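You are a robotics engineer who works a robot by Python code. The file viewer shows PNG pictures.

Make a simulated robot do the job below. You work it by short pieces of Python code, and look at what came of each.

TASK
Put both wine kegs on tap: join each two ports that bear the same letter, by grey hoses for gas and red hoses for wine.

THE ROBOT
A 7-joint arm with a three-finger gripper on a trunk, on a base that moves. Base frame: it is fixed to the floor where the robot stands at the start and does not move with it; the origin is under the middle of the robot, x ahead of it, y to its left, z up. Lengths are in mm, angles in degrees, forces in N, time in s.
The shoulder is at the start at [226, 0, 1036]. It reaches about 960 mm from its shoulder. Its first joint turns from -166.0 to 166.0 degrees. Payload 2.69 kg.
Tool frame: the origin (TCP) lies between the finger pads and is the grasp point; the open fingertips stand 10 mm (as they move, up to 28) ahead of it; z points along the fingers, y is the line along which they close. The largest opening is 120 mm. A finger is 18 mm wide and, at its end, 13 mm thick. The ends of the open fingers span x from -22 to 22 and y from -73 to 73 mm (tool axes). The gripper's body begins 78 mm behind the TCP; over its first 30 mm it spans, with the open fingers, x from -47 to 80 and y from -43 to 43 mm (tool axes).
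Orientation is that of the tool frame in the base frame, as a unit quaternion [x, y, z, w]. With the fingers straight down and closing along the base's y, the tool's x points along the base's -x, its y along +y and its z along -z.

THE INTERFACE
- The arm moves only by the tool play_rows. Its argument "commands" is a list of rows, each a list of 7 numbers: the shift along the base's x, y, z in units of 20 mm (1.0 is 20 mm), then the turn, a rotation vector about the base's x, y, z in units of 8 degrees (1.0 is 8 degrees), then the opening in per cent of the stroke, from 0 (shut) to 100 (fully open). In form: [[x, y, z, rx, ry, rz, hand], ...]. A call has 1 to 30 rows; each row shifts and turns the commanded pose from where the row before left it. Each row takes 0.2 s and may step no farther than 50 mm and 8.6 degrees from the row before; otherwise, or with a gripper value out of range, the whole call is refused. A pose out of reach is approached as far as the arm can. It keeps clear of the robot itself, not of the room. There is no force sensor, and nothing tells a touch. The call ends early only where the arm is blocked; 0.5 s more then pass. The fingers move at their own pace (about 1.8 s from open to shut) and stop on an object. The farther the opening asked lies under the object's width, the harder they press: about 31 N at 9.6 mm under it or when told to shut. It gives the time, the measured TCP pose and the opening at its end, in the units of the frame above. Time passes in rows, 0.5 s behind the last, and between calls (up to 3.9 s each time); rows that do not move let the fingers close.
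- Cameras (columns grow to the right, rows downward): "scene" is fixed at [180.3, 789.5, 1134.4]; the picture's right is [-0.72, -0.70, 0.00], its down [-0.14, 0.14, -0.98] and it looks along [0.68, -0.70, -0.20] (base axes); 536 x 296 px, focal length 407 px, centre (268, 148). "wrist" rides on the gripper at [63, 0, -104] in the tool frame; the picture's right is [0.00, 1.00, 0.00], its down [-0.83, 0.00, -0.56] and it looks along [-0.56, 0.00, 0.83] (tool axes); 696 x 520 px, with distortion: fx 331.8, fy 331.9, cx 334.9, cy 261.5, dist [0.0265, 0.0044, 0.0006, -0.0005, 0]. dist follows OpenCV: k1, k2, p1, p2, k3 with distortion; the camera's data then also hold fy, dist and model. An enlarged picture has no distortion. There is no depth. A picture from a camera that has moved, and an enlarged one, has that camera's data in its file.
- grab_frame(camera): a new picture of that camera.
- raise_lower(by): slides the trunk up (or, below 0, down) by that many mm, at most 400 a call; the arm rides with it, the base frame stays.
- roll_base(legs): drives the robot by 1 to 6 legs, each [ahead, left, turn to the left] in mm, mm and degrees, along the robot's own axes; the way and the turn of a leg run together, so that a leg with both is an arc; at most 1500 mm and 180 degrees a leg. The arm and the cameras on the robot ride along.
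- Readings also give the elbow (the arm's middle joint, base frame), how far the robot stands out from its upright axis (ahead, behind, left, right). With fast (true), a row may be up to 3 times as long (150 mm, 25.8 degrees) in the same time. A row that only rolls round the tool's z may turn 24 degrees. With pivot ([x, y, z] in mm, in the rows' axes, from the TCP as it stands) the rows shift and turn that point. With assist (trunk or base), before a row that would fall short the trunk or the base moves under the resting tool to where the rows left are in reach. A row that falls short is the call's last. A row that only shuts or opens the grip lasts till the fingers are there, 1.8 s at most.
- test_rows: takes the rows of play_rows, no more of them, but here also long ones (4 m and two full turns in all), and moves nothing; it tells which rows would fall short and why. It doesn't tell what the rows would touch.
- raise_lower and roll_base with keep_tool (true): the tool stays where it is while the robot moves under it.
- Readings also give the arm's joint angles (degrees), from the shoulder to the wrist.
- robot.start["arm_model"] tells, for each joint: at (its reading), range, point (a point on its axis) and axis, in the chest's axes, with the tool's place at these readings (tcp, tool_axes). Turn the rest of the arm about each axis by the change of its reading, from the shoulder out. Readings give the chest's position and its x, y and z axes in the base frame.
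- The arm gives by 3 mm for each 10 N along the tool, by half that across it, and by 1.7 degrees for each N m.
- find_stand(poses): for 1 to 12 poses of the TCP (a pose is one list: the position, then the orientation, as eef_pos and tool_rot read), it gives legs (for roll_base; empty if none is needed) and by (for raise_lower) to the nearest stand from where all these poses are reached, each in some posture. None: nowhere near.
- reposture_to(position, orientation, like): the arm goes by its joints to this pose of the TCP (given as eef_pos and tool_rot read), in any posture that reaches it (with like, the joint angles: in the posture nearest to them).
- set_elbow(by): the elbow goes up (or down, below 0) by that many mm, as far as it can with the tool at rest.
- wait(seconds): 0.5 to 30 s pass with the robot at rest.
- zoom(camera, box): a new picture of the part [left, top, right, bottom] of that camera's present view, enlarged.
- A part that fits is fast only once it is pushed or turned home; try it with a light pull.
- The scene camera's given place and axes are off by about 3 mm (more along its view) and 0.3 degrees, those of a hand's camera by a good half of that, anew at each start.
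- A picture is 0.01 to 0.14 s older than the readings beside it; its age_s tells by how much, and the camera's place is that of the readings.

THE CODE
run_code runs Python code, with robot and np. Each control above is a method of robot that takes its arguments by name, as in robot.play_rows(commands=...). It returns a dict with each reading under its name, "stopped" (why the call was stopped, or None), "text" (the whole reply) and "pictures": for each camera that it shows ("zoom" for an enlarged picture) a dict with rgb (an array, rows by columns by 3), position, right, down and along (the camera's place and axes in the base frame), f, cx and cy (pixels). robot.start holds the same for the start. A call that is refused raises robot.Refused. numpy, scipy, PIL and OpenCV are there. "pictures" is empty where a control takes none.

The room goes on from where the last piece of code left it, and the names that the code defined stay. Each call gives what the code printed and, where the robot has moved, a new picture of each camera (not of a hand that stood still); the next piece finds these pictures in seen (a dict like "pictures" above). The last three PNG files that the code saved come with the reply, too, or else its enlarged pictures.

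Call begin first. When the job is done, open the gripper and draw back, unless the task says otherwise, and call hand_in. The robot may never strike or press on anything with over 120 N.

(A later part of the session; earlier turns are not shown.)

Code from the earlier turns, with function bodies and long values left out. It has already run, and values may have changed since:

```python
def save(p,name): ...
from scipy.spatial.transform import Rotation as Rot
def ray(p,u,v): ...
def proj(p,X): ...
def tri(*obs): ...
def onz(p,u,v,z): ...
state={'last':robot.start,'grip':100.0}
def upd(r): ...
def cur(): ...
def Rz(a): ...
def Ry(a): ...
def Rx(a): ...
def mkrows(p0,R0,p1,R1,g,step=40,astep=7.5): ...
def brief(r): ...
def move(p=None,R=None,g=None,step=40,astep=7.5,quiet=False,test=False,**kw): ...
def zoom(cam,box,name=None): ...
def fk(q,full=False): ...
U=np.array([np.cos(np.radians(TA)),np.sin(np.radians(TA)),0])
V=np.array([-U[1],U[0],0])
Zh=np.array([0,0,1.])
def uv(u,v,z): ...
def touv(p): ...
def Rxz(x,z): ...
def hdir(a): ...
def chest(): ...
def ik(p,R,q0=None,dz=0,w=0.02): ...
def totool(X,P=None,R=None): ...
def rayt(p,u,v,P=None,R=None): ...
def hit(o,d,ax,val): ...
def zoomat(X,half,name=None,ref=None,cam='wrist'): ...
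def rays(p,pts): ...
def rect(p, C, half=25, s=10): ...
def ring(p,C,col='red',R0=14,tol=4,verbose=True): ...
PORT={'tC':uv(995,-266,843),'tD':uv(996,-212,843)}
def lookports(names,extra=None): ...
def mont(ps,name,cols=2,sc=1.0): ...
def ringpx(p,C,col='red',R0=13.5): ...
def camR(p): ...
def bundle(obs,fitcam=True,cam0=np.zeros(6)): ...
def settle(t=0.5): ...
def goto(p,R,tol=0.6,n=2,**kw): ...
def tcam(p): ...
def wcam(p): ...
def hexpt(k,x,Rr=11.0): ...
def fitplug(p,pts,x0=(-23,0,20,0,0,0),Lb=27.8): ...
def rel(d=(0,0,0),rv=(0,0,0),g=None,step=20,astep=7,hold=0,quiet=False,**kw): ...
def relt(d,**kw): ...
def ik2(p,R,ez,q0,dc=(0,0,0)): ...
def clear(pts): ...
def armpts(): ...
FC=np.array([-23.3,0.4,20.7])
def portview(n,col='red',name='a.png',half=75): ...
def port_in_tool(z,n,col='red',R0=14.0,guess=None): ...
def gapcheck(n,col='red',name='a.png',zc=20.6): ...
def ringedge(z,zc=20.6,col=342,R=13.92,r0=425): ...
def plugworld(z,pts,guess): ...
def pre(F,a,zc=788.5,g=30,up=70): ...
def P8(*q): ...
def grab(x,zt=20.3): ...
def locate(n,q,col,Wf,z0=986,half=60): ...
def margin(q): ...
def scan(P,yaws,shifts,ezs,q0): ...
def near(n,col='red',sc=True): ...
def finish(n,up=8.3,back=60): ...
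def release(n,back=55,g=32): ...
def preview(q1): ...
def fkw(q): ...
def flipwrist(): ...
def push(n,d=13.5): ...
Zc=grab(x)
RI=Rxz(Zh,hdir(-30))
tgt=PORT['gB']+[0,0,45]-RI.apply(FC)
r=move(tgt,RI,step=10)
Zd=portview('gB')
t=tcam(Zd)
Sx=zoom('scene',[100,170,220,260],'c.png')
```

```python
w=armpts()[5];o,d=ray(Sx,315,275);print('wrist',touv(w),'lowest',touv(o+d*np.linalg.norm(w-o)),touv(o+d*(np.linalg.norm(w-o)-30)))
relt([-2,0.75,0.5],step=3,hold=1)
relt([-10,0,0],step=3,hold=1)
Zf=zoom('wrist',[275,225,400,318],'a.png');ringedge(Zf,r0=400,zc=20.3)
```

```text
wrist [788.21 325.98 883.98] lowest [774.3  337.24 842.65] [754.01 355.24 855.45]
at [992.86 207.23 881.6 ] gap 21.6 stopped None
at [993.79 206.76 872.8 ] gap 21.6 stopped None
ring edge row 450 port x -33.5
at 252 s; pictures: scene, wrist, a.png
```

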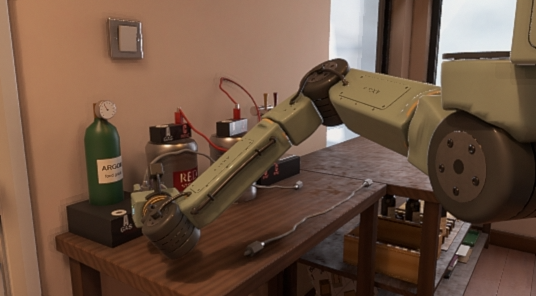

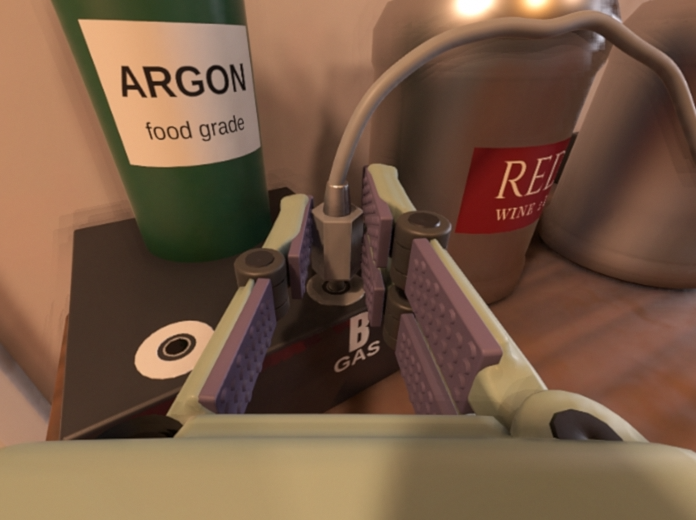

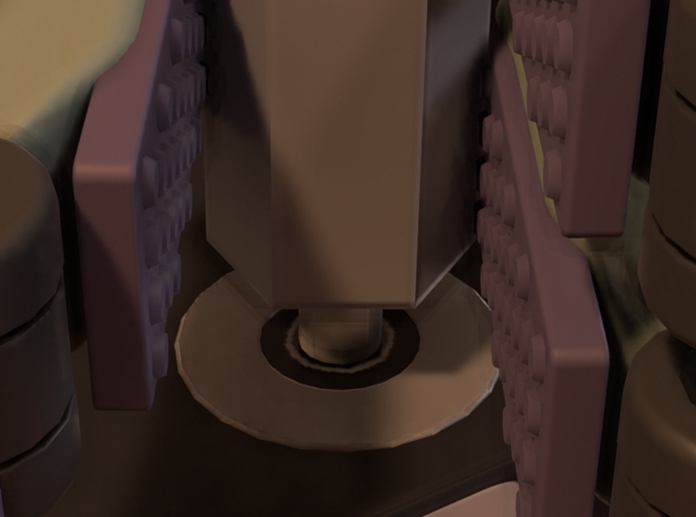

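```python
x1,x2=push('gB',14.2)
if x2>-24.2 and abs(x1-x2)<0.4:
    x=finish('gB')
    if x>x2-0.7: release('gB',g=30)
```

```text
ring edge row 458 port x -23.42
ring edge row 458 port x -23.42
pos [943.5, 373.7, 863.1] rot [0.692, -0.121, 0.701, 0.122] gap 21.6 q [40.3, 99.4, -125.9, 107.5, 1.1, -94.0, -53.0] elbow [614.0, 186.5, 1075.9] stopped None
at [993.72 207.49 863.4 ] gap 21.6 stopped None
ring edge row 461 port x -23.71
pos [943.9, 373.6, 863.4] rot [0.698, -0.122, 0.695, 0.122] gap 21.6 q [40.6, 99.8, -125.4, 108.0, 1.9, -93.5, -53.3] elbow [611.8, 185.2, 1078.4] stopped None
at [944.39 233.87 865.6 ] gap 36.7 stopped None
at 260 s; pictures: scene, wrist, c.png, b.png, a.png
```

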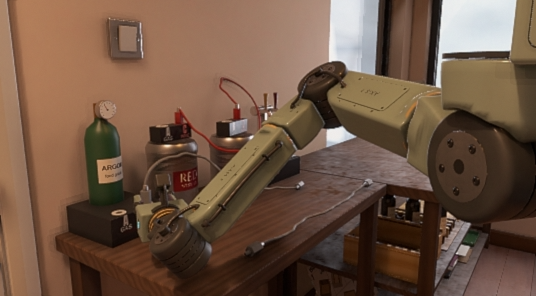

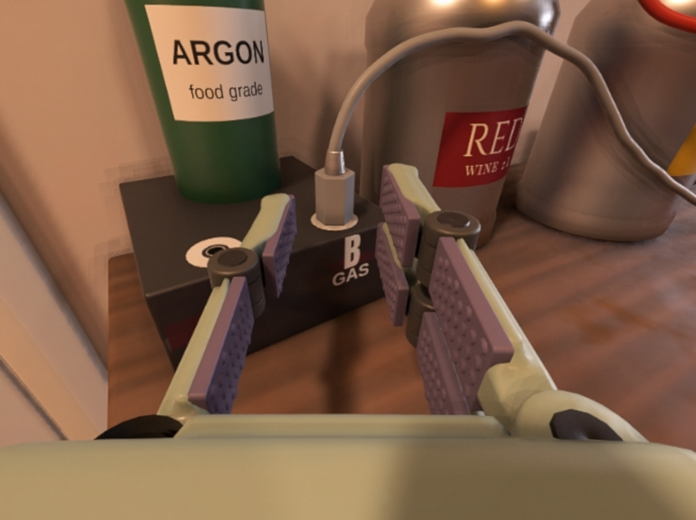

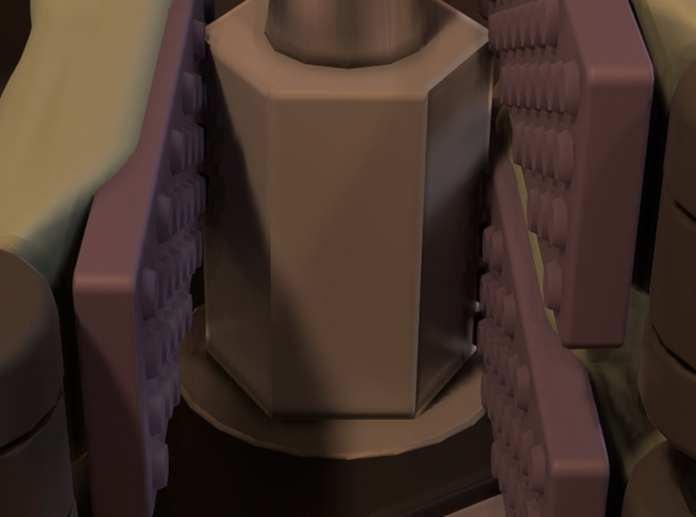

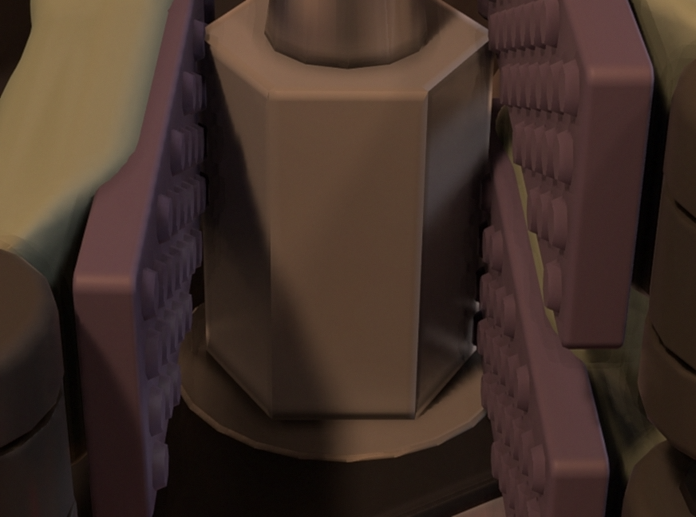

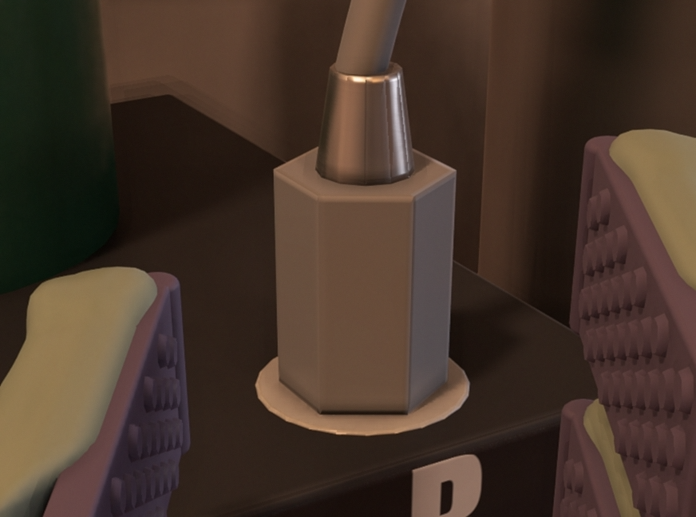

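```python
rel(uv(-40,20,80),step=20)
move(uv(880,200,1060),Rxz(Zh,hdir(-15)))
r=upd(robot.roll_base(legs=[[0,-300,0]]));print(touv(chest()[0]),r['robot x, y, heading'],r['stopped'],touv(cur()[0]))
move(uv(870,-200,1060),Rxz(Zh,hdir(-10)))
move(uv(880,-290,1020),Rxz(Zh,hdir(35)),astep=6)
```

```text
at [904.65 255.85 945.5 ] gap 36.7 stopped None
pos [835.3, 346.3, 1057.7] rot [0.707, -0.032, 0.706, 0.032] gap 36.7 q [75.3, 108.4, -92.7, 139.8, 7.0, -78.4, -74.1] elbow [464.4, 43.2, 1151.0] stopped None
[ 242.5   -19.05 1038.6 ] [121.9, 1.7, 9.7] None [ 882.52 -109.   1058.  ]
pos [892.0, -46.5, 1063.6] rot [0.708, -0.003, 0.706, 0.004] gap 36.7 q [94.3, 106.4, -91.3, 137.5, 0.7, -53.3, -74.1] elbow [412.0, -298.1, 1138.3] stopped None
pos [915.6, -138.0, 1021.9] rot [0.652, 0.272, 0.653, -0.272] gap 36.7 q [97.9, 80.8, -84.2, 96.0, -16.8, 38.6, -79.4] elbow [389.8, -311.4, 987.4] stopped None
at 270 s; pictures: scene, wrist
```

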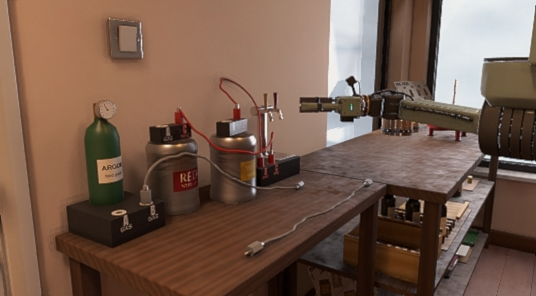

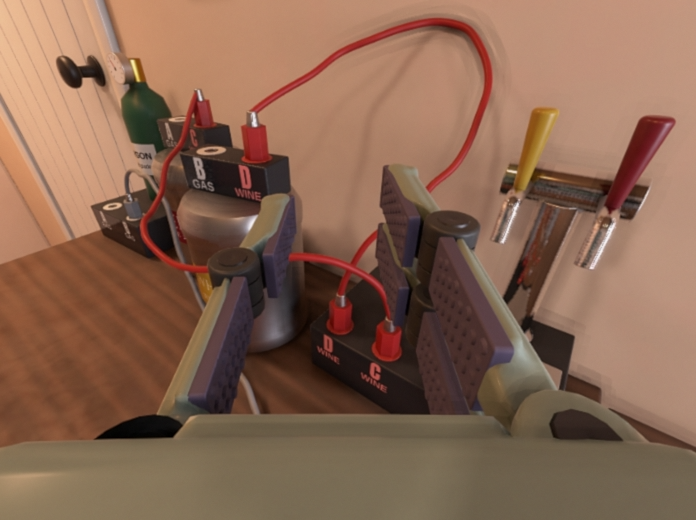

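```python
E=onz(seen['scene'],299,185,789);print(touv(E))
r=move(uv(E@U-20,E@V-25,990),Rxz(V,-Zh),astep=6);settle()
Wa=robot.grab_frame(camera='wrist')['pictures']['wrist']
Za=zoomat(E,60,'a.png',Wa)
Sx=zoom('scene',[130,100,330,220],'c.png')
```

```text
[ 893.32 -260.97  789.  ]
pos [908.0, -131.3, 988.8] rot [0.645, 0.764, 0.003, 0.0] gap 36.7 q [65.6, 113.2, -91.8, 73.3, -67.1, 94.6, -81.3] elbow [560.5, -212.4, 1181.3] stopped None
at 274 s; pictures: scene, wrist, a.png, c.png
```

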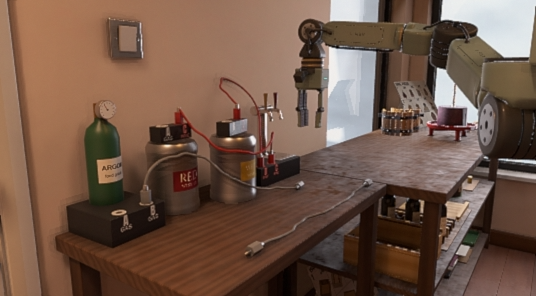

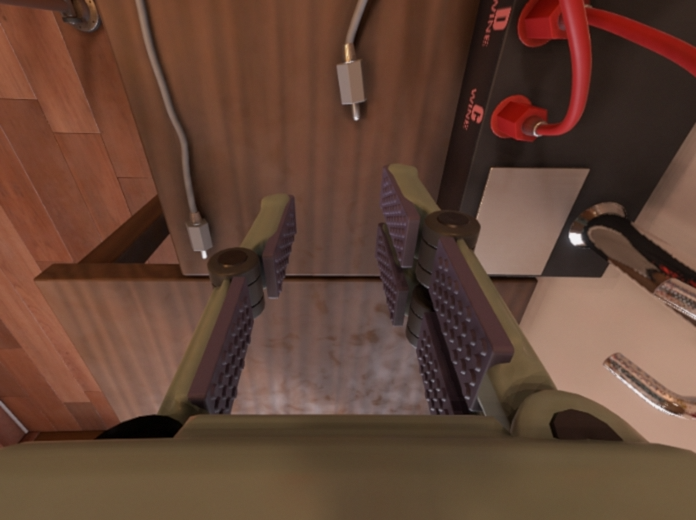

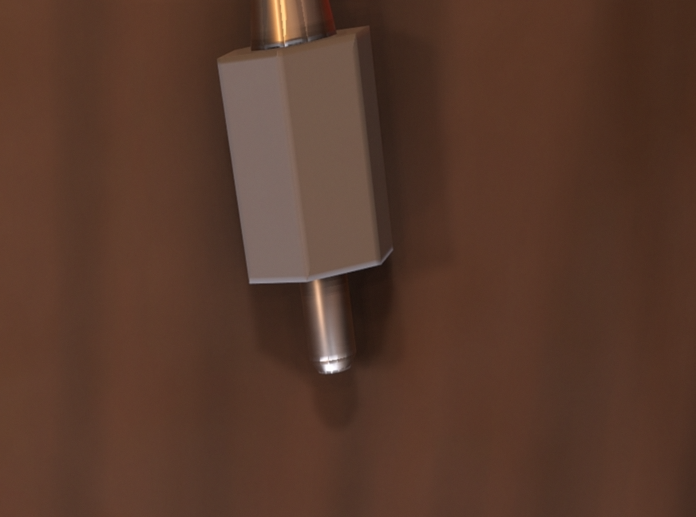

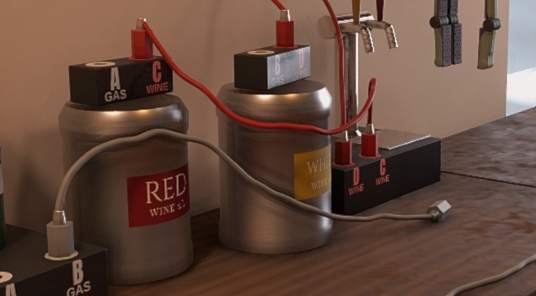

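```python
def plugworld2(z,pts,guess,roll):
    t=tcam(z);w=wcam(z)
    Rw=camR(w)@camR(t).T;Pw=w['position']-Rw@t['position']
    g=Rw.T@(np.array(guess)-Pw)
    x=fitplug(z,pts,(g[0]-14,g[1],g[2],roll,0,0))
    F=Pw+Rw@x[:3];Rp=Rw@Rot.from_rotvec(x[3:],degrees=True).as_matrix();a=Rp[:,0]
    print('front',touv(F),'heading to hose',np.degrees(np.arctan2(a@V,a@U)),'pitch',np.degrees(np.arcsin(a[2])),'roll',np.degrees(np.arcsin(Rp[2,1])))
    s=(788.5-w['position'][2])/((F+14*a)[2]-w['position'][2]);F2=w['position']+s*(F-w['position']);print(' at known height',touv(F2))
    return F,F2,a
F,F2,a=plugworld2(Za,P8((370,26),(355,31),(281,53),(218,60),(393,250),(381,264),(308,280),(250,283)),E,20)
if abs(a[2])<0.12: Zb=pre(F2,a,up=90)
```

```text
front centre [ 20.71  16.01 199.46] rot [17.19 -1.87 -9.8 ] rms 1.2918062877376006
front [ 889.39 -261.33  788.98] heading to hose 99.57007068561347 pitch -0.09641566066669931 roll -16.894441215583125
 at known height [ 889.42 -261.39  788.52]
pos [913.7, -84.6, 817.1] rot [0.577, 0.817, 0.0, 0.003] gap 36.7 q [63.0, 101.1, -100.4, 83.5, -78.0, 81.0, -81.0] elbow [583.0, -223.5, 1101.0] stopped None
at 279 s; pictures: scene, wrist, a.png
```

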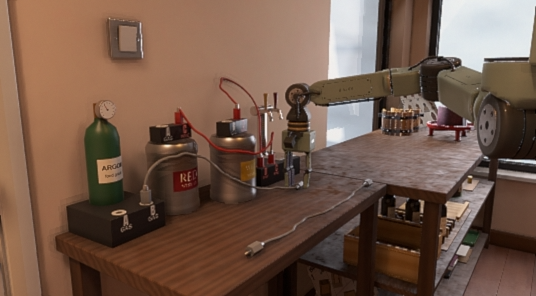

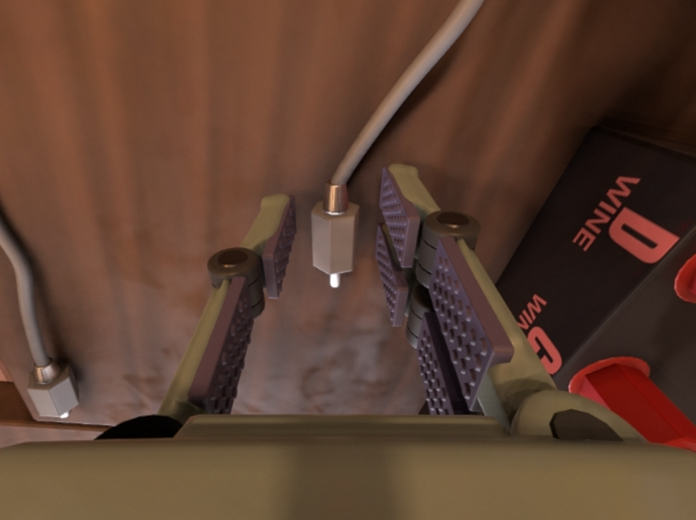

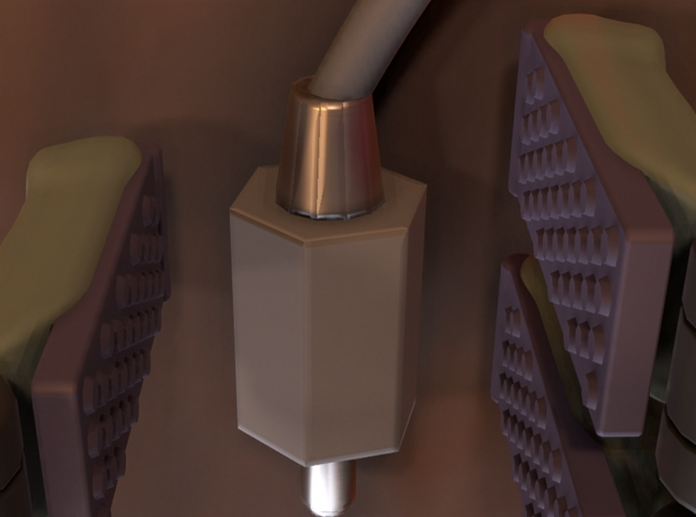

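```python
x=fitplug(Zb,P8((428,185),(406,229),(304,242),(230,209),(417,399),(398,450),(305,466),(238,428)),(-23,0,28,18,0,0))
x[2]=min(x[2],29.3)
Zc=grab(x)
```

```text
front centre [-25.36  -0.13  29.32] rot [15.77  0.01 -0.14] rms 0.5609117927518148
shift [-2.36 -0.43  9.  ]
at [ 885.05 -241.26  808.6 ] gap 21.2 stopped None
at [ 885.97 -240.61  834.6 ] gap 21.2 stopped None
at 284 s; pictures: scene, wrist, a.png
```

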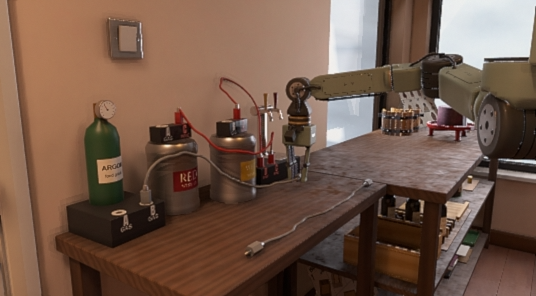

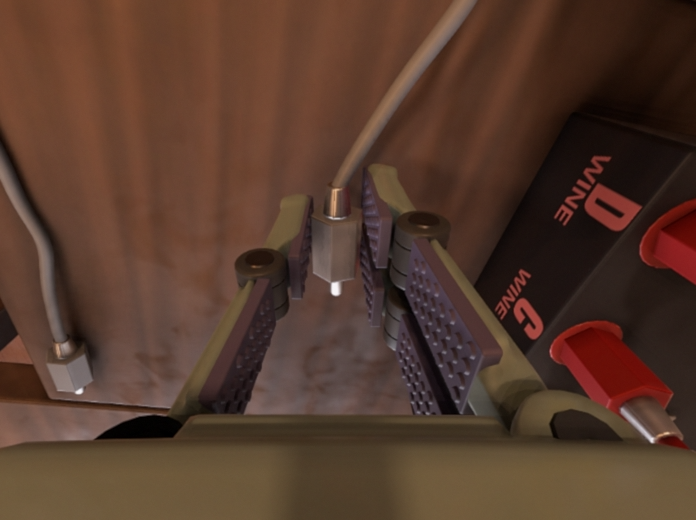

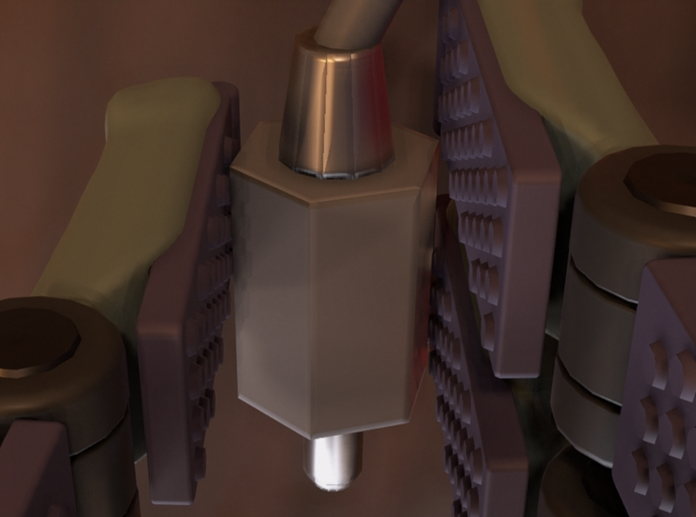

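```python
pf=fitplug(Zc,P8((438,139),(416,187),(310,203),(231,167),(427,368),(408,421),(311,438),(238,398)),(-23,0,20,18,0,0))
move(uv(805,-190,880),step=20,quiet=True)
move(uv(810,-170,980),step=20)
qn=np.array(state['last']['joint angles'])
scan(PORT['kB'],[25,35],[(0,0,0),(0,120,0)],[850,950],np.array([85,60,-70,100,-70,40,-50.]))
RI=Rxz(Zh,hdir(28))
move(uv(890,-120,1075),RI,test=True)
```

```text
front centre [-23.56   0.42  20.59] rot [16.37 -1.01 -0.1 ] rms 1.225952241353683
pos [828.7, -29.0, 981.2] rot [0.577, 0.817, 0.0, 0.004] gap 21.2 q [71.2, 113.0, -82.6, 98.6, -66.5, 93.3, -70.0] elbow [530.9, -233.4, 1184.4] stopped None
25 (0, 0, 0) 850 [  71.   57.  -69.  115.   54.  -30. -171.] e 0.0 m 1 [ 473. -300.  850.] 159
25 (0, 0, 0) 950 [  76.   75.  -84.  115.   34.  -17. -136.] e 0.0 m 32 [ 461. -350.  950.] 212
25 (0, 120, 0) 850 [ 77.  56. -62. 104. -94.  34. -24.] e 0.0 m 43 [ 445. -191.  850.] 168
25 (0, 120, 0) 950 [ 83.  75. -81. 104. -72.  14. -30.] e 0.0 m 43 [ 418. -242.  950.] 217
35 (0, 0, 0) 850 [ 70.  56. -65. 108. -95.  33. -21.] e 0.0 m 39 [ 480. -297.  850.] 152
35 (0, 0, 0) 950 [ 76.  75. -82. 108. -77.  13. -24.] e 0.0 m 39 [ 462. -349.  950.] 209
35 (0, 120, 0) 850 [ 72.  56. -55.  95. -75.  45. -43.] e 0.0 m 52 [ 467. -183.  850.] 157
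35 (0, 120, 0) 950 [ 81.  75. -79.  95. -40.  27. -62.] e 0.0 m 49 [ 433. -238.  950.] 212
every row is in reach
at 287 s; pictures: scene, wrist
```

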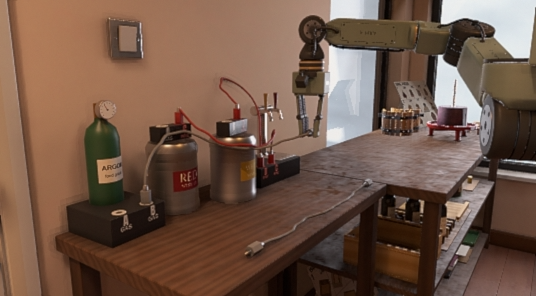

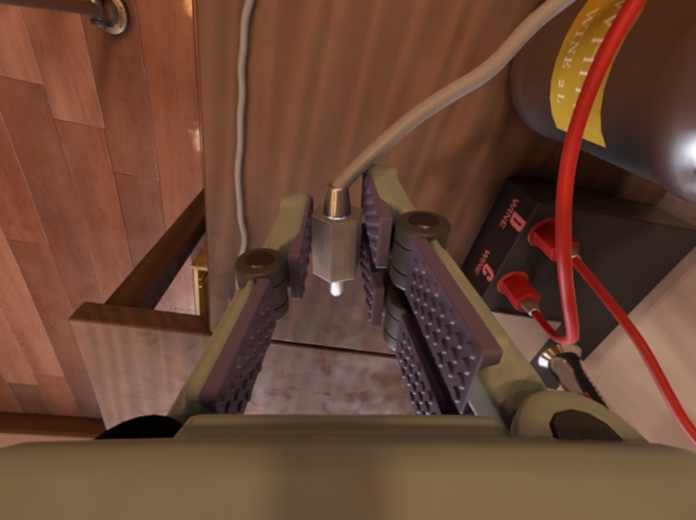

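```python
r=upd(robot.roll_base(legs=[[0,150,0]],keep_tool=True));brief(r);print(touv(chest()[0]),touv(cur()[0]))
r=move(uv(890,-125,1075),RI,step=15,astep=6);settle();print(touv(np.array(r['elbow'])),clear(armpts()))
Sx=zoom('scene',[130,70,330,220],'c.png')
```

```text
pos [828.7, -29.5, 980.7] rot [0.578, 0.816, 0.0, 0.003] gap 21.2 q [77.0, 109.4, -84.7, 83.4, -71.5, 97.0, -91.0] elbow [477.4, -110.1, 1161.7] stopped None
[ 243.5   134.21 1037.2 ] [ 811.59 -170.12  980.7 ]
pos [899.3, 27.9, 1078.1] rot [0.671, 0.23, 0.667, -0.228] gap 21.2 q [95.1, 74.1, -70.2, 103.1, -51.2, 33.3, -45.9] elbow [379.1, -155.6, 948.4] stopped None
[ 347.08 -217.86  948.4 ] 282
at 296 s; pictures: scene, wrist, c.png
```

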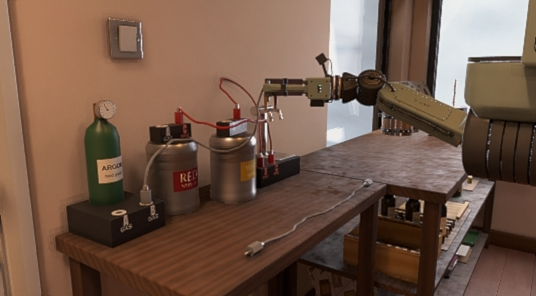

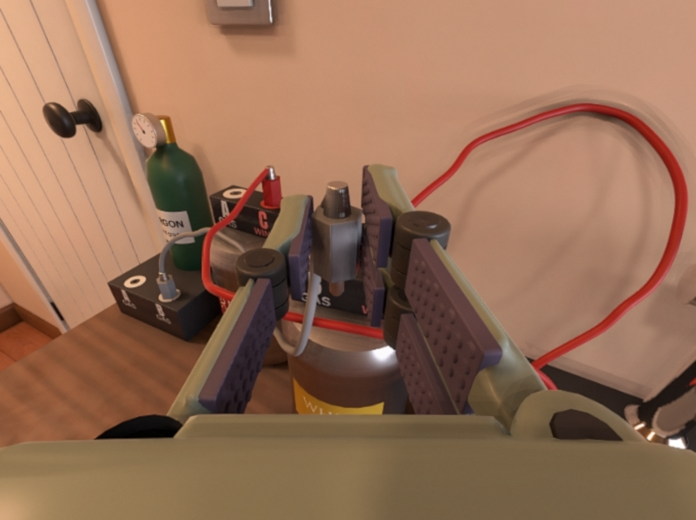

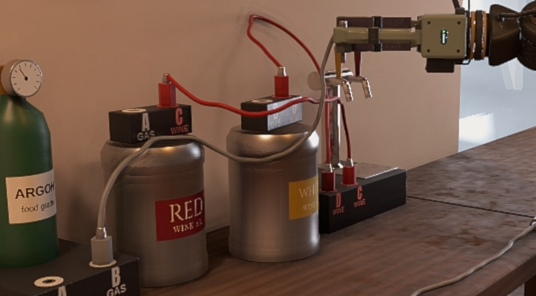

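```python
r=move(uv(830,-90,1040),RI,step=15)
r=move(uv(830,40,1040),RI,step=15);settle(1.0)
Sx=zoom('scene',[130,70,330,220],'c.png')
```

```text
pos [832.7, 54.0, 1039.2] rot [0.667, 0.227, 0.672, -0.229] gap 21.2 q [106.3, 69.4, -76.5, 117.6, -54.9, 29.3, -44.1] elbow [312.2, -153.1, 918.3] stopped None
pos [811.2, 180.2, 1040.0] rot [0.67, 0.228, 0.669, -0.227] gap 21.2 q [103.2, 96.7, -92.0, 134.2, -60.4, -6.5, -26.1] elbow [330.6, -170.2, 1076.7] stopped None
at 301 s; pictures: scene, wrist, c.png
```

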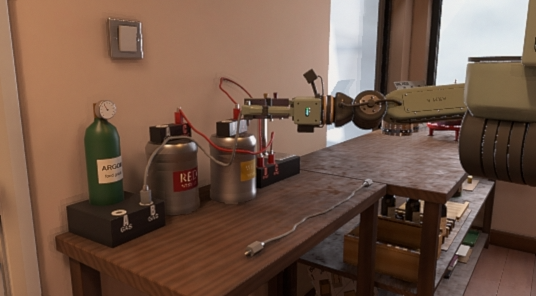

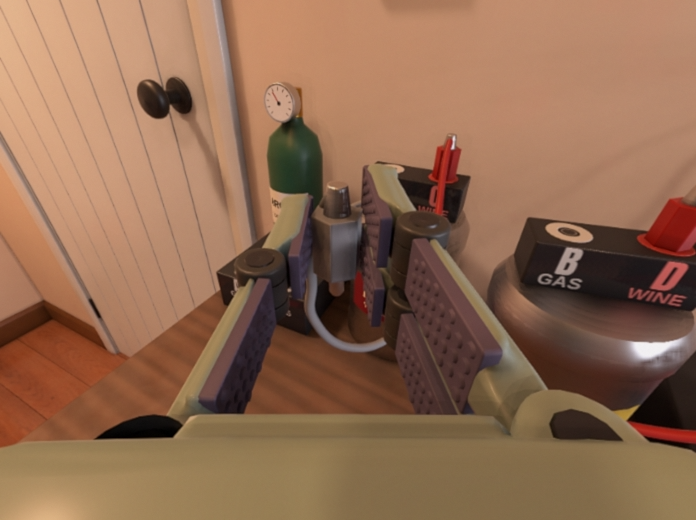

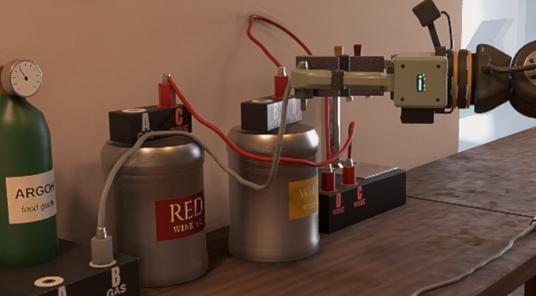

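```python
move(uv(860,20,1110),RI,step=15)
move(uv(975,-15,1085)-RI.apply(FC),RI,step=12);settle()
Sx=zoom('scene',[130,70,330,220],'c.png')
```

```text
pos [842.0, 165.6, 1112.3] rot [0.668, 0.231, 0.669, -0.231] gap 21.2 q [100.1, 96.5, -80.8, 126.2, -56.7, 3.7, -22.6] elbow [348.5, -166.5, 1082.1] stopped None
pos [947.3, 138.2, 1107.5] rot [0.668, 0.229, 0.67, -0.229] gap 21.2 q [85.1, 86.9, -77.2, 105.4, -57.6, 15.2, -31.1] elbow [441.8, -149.3, 1022.3] stopped None
at 306 s; pictures: scene, wrist, c.png
```

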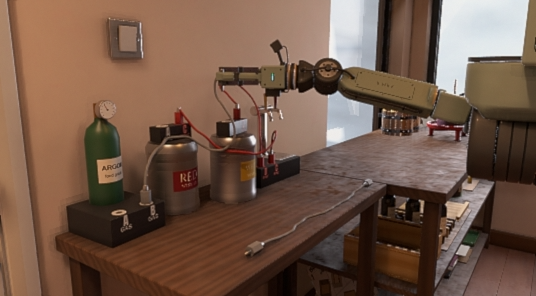

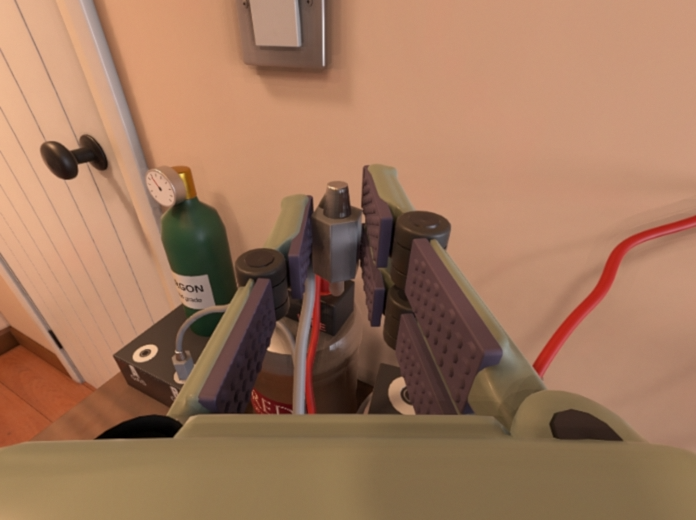

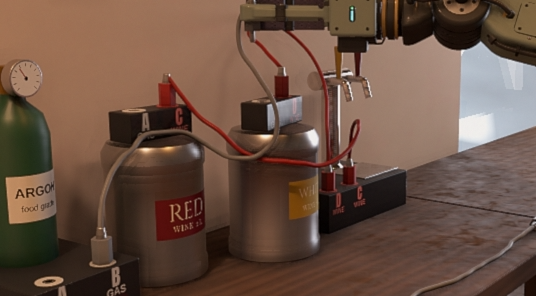

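```python
tgt=PORT['kB']+[0,0,47]-RI.apply(FC)
r=move(tgt,RI,step=8);settle()
Sx=zoom('scene',[160,70,300,170],'c.png')
Ze=zoom('wrist',[255,175,425,302],'b.png')
Zd=portview('kB')
C,px=port_in_tool(Zd,'kB','white',R0=13.92)
```

```text
pos [976.2, 102.0, 1062.6] rot [0.67, 0.229, 0.667, -0.231] gap 21.2 q [82.0, 76.8, -73.9, 97.1, -56.7, 23.9, -42.2] elbow [454.9, -133.5, 964.2] stopped None
ring [995.42 -56.56 992.88] R 13.88 n 90 res 0.048
tool (by height) [-70.88   0.55  19.19] (by size) [-71.31   0.55  19.59] px [339.45 269.1 ]
at 308 s; pictures: scene, wrist, c.png, b.png, a.png
```

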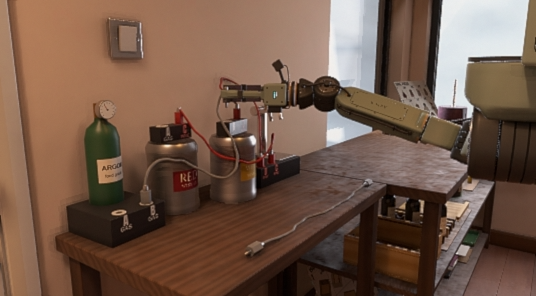

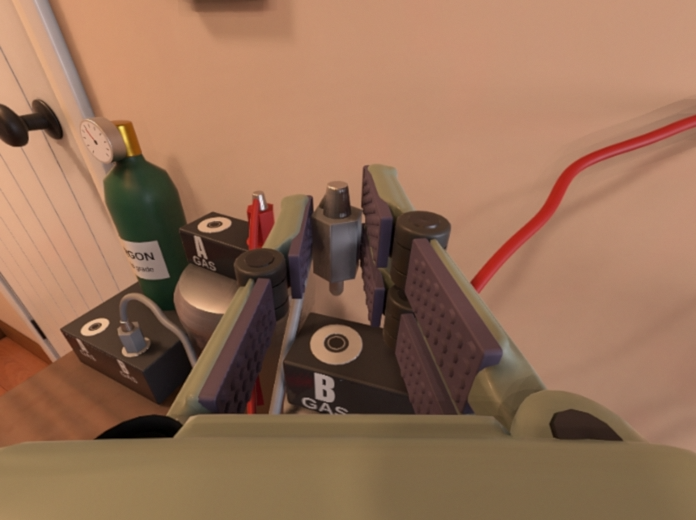

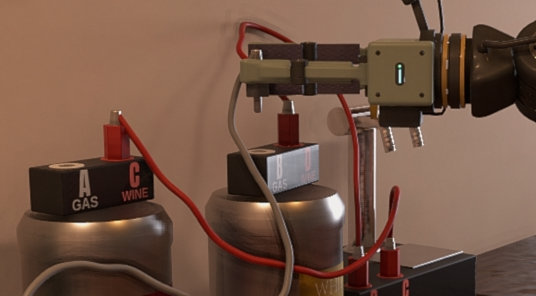

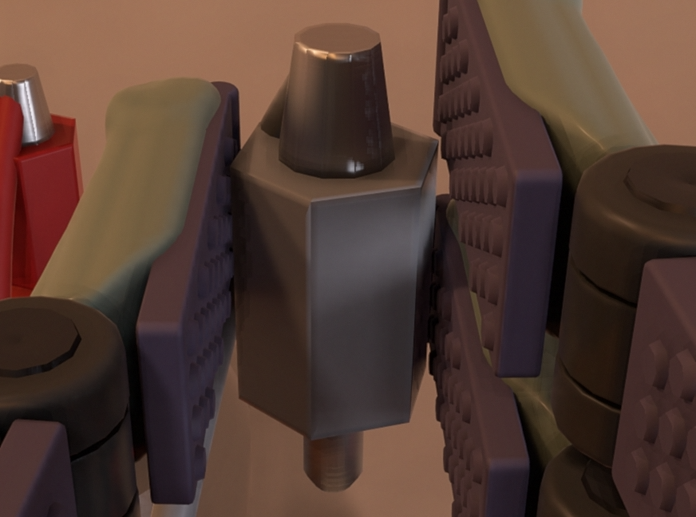

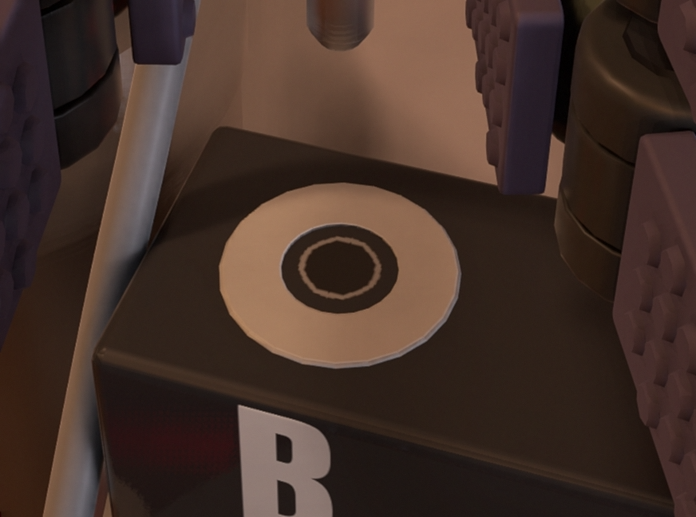

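```python
relt([-28,0.25,-0.8],step=6,hold=1)
X=near('kB','white',sc=True)
```

```text
at [ 980.56  -66.07 1033.4 ] gap 21.2 stopped None
ring [997.29 -56.57 992.28] R 14.01 n 80 res 0.047
port in tool [-42.63   0.65  18.57] world [996.59 -56.93 992.97]
at 310 s; pictures: scene, wrist, a.png, b.png
```

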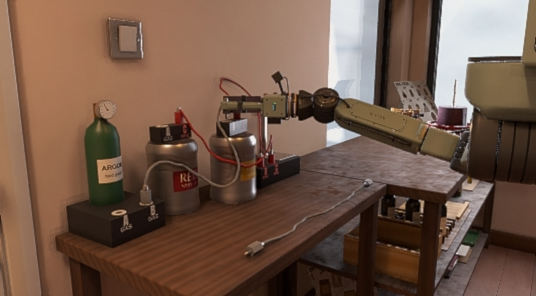

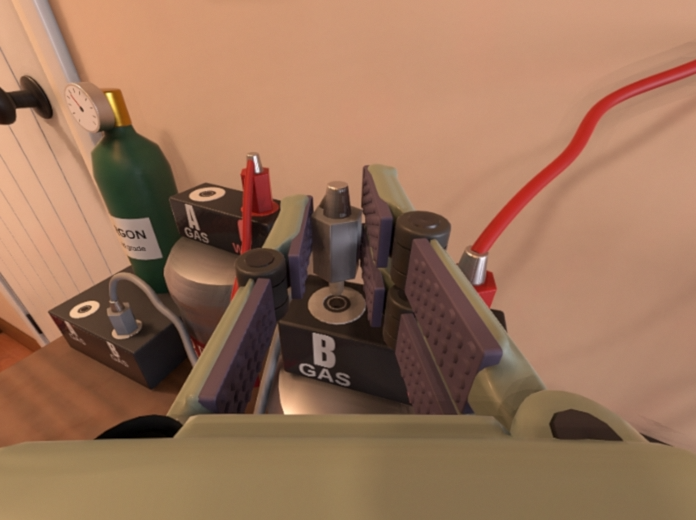

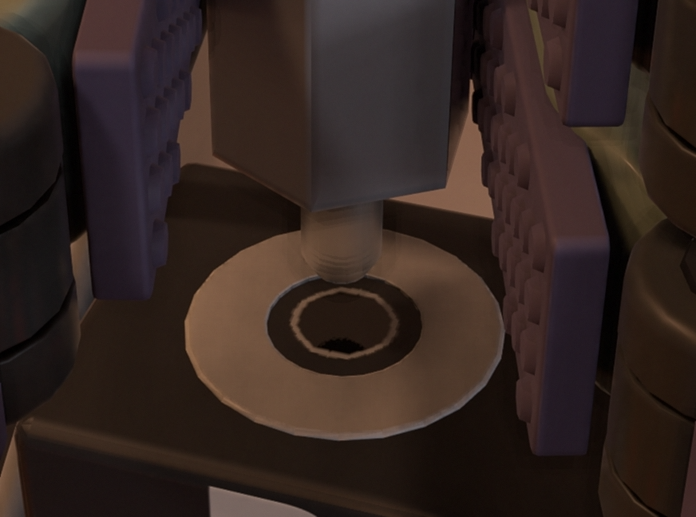

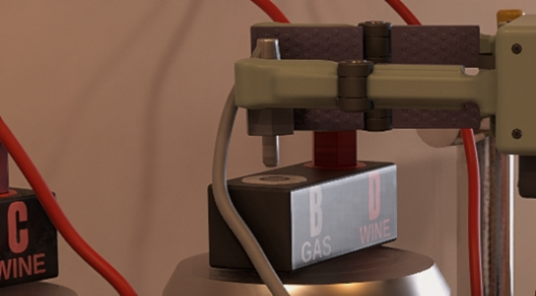

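```python
relt([-1.5,0.3,-1.9],step=3,hold=2)
X=near('kB','white',sc=True)
```

```text
at [ 977.74  -67.71 1032.7 ] gap 21.2 stopped None
ring [999.56 -56.85 990.48] R 14.15 n 79 res 0.046
port in tool [-41.63   0.31  20.96] world [997.77 -57.79 992.2 ]
at 311 s; pictures: scene, wrist, a.png, b.png
```

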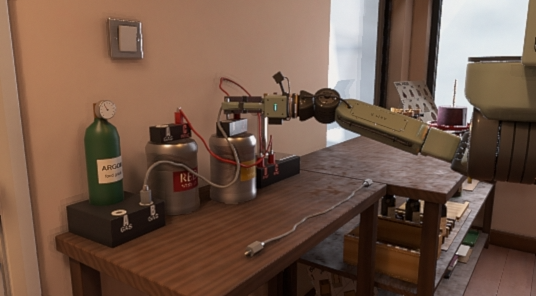

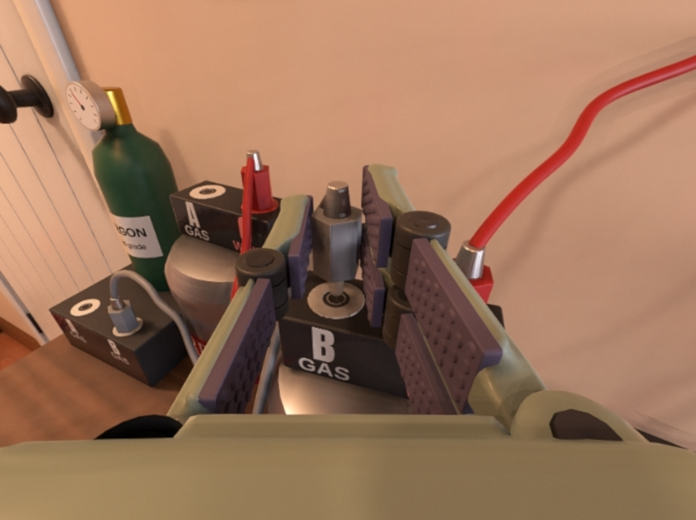

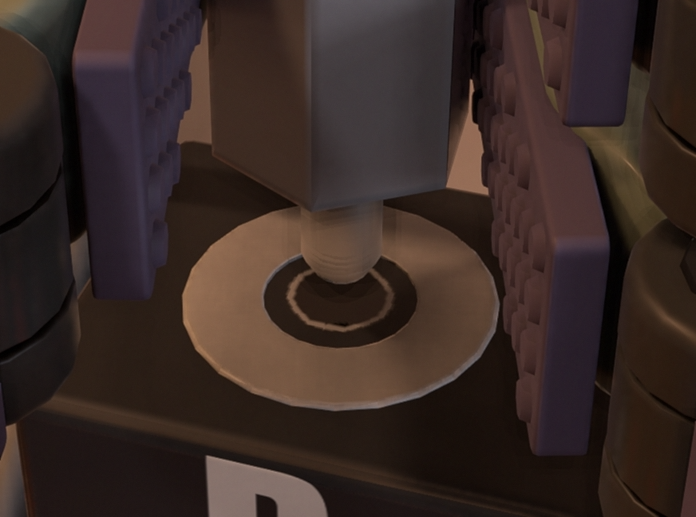

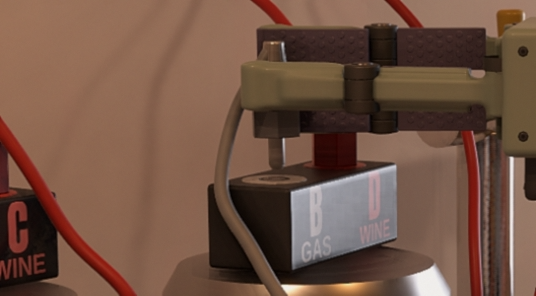

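```python
relt([-9.5,0,0.4],step=3,hold=1)
Zf=zoom('wrist',[275,225,400,318],'a.png');ringedge(Zf,r0=400,zc=20.4)
```

```text
at [ 980.69  -67.1  1026.8 ] gap 21.2 stopped None
ring edge row 462 port x -34.85
at 312 s; pictures: scene, wrist, a.png
```

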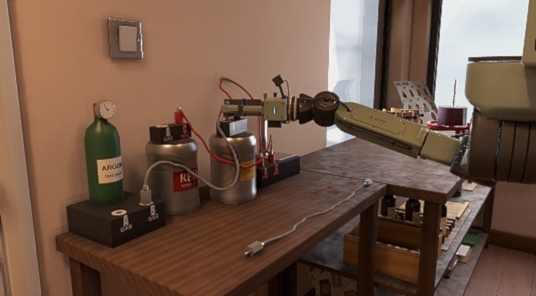

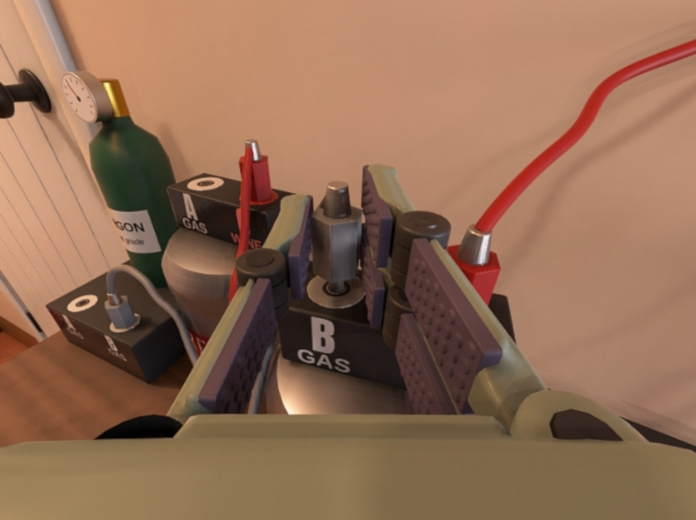

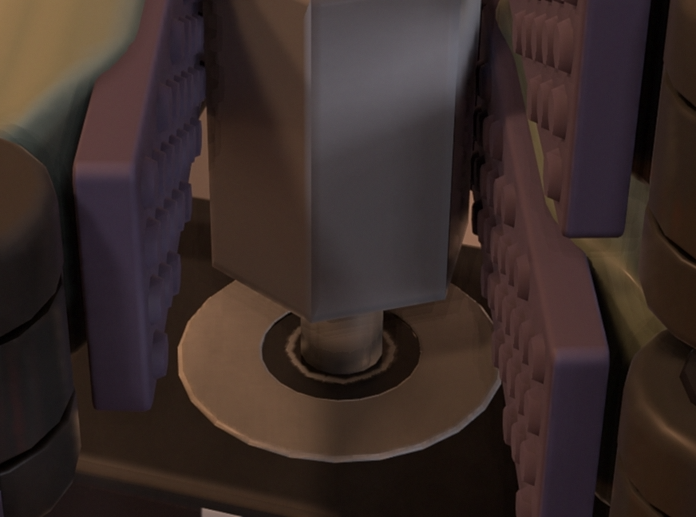

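```python
def ringedge(z,zc=20.6,col=342,R=13.92,r0=441):
    im=np.asarray(z['rgb']).astype(float)[:,col-12:col+13].mean(1);f=im[:,0]
    g=f[r0:-4]-f[r0+4:];k=int(np.argmax(g))+r0+2
    x=hit(*ray(tcam(z),col,k),2,zc-R)[0];print('ring edge row',k,'port x',round(x,2));return x
x1,x2=push('kB',14.8)
```

```text
ring edge row 459 port x -23.51
ring edge row 458 port x -23.42
pos [976.3, 100.4, 1014.8] rot [0.665, 0.227, 0.673, -0.231] gap 21.2 q [82.4, 69.5, -74.9, 97.0, -57.8, 24.5, -48.5] elbow [448.9, -126.8, 917.5] stopped None
at 315 s; pictures: scene, wrist, c.png
```

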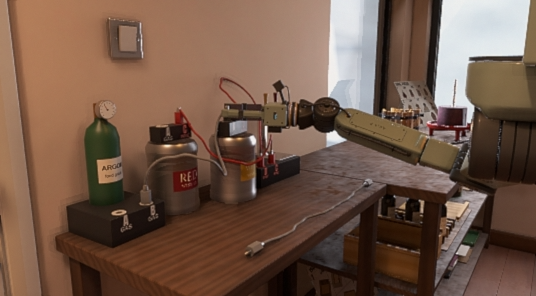

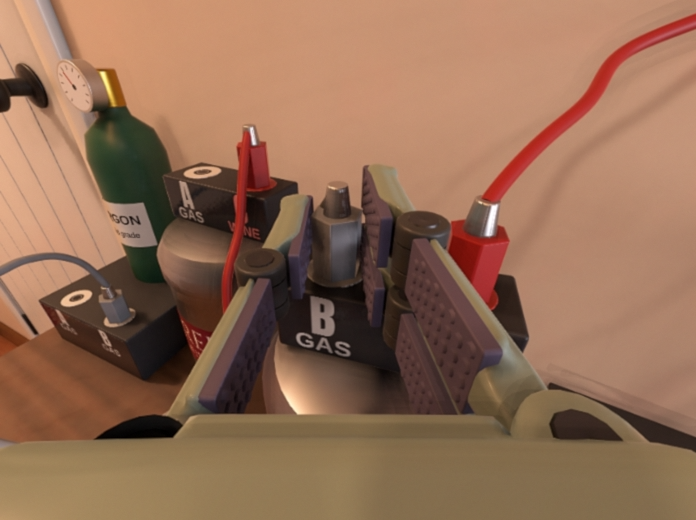

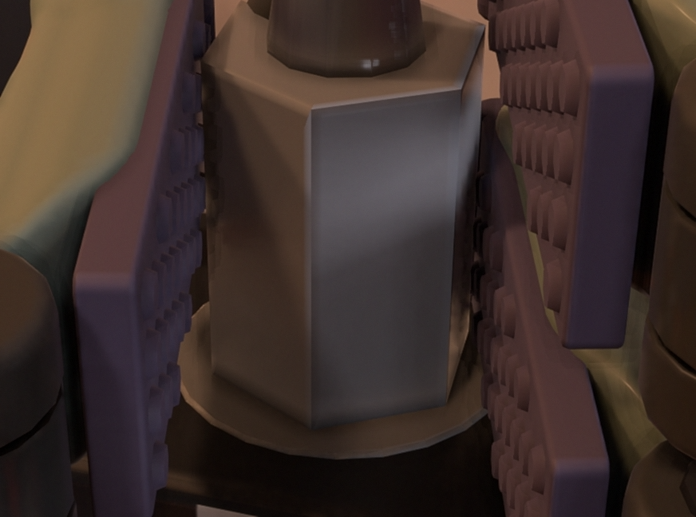

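```python
x=finish('kB')
if x>x2-0.7:
    release('kB',g=27)
    rel(uv(-50,-20,70),step=15)
Sx=zoom('scene',[80,70,330,250],'c.png')
```

```text
at [ 979.57  -67.11 1015.  ] gap 21.2 stopped None
ring edge row 461 port x -23.71
pos [976.7, 100.6, 1015.0] rot [0.67, 0.229, 0.668, -0.231] gap 21.2 q [82.6, 70.6, -75.3, 97.2, -58.0, 24.5, -47.2] elbow [449.0, -126.6, 923.7] stopped None
at [ 931.36  -92.98 1016.6 ] gap 32.4 stopped None
at [ 880.56 -113.33 1087.1 ] gap 32.4 stopped None
at 322 s; pictures: scene, wrist, b.png, a.png, c.png
```

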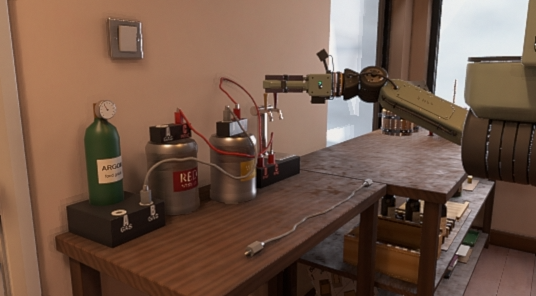

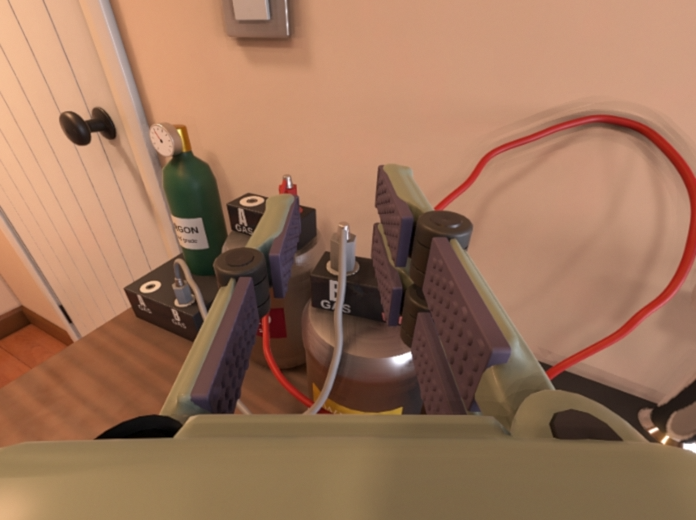

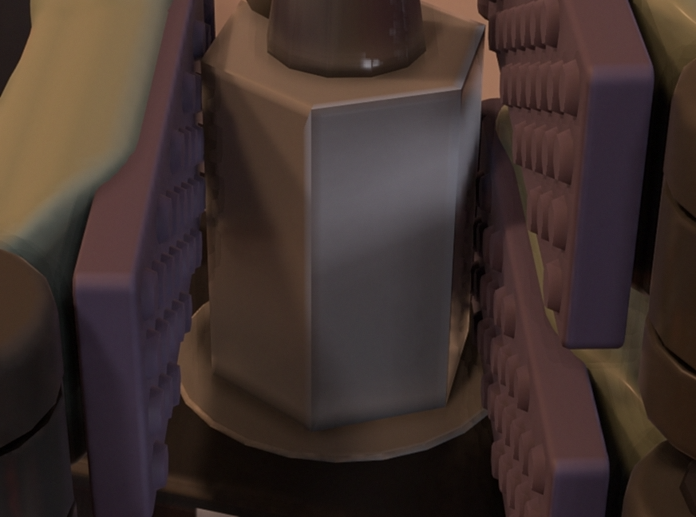

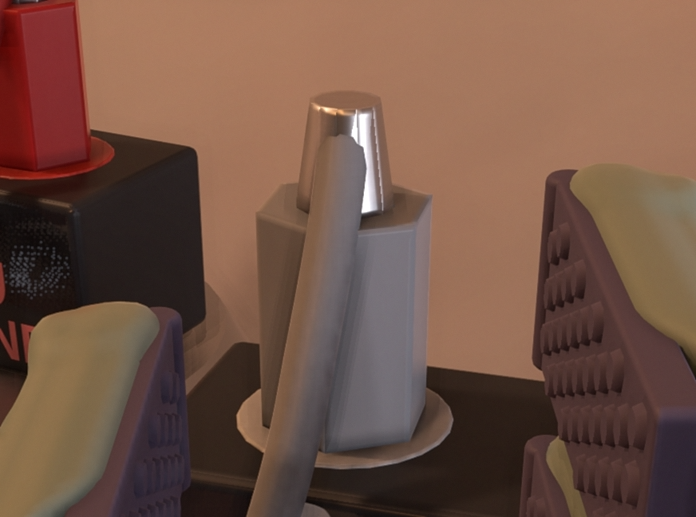

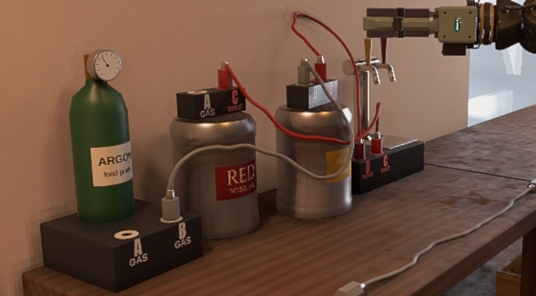

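```python
move(uv(880,-170,1080),Rxz(Zh,hdir(35)),g=30)
r=upd(robot.set_elbow(by=1075-state['last']['elbow'][2]));brief(r)
move(uv(880,-50,1070),Rxz(Zh,hdir(-25)),astep=6)
```

```text
pos [895.7, -18.4, 1079.1] rot [0.653, 0.272, 0.654, -0.269] gap 36.8 q [90.6, 70.4, -61.8, 89.9, -45.3, 51.5, -55.6] elbow [400.7, -145.4, 930.6] stopped None
pos [896.2, -18.3, 1078.7] rot [0.654, 0.271, 0.653, -0.269] gap 36.8 q [97.1, 95.8, -89.4, 90.0, 5.0, 42.1, -89.1] elbow [370.5, -167.6, 1074.8] stopped None
pos [876.2, 99.1, 1072.4] rot [0.7, -0.095, 0.701, 0.095] gap 36.8 q [83.0, 97.6, -86.6, 135.8, 7.0, -78.1, -86.9] elbow [454.2, -144.1, 1088.5] stopped None
at 327 s; pictures: scene, wrist
```

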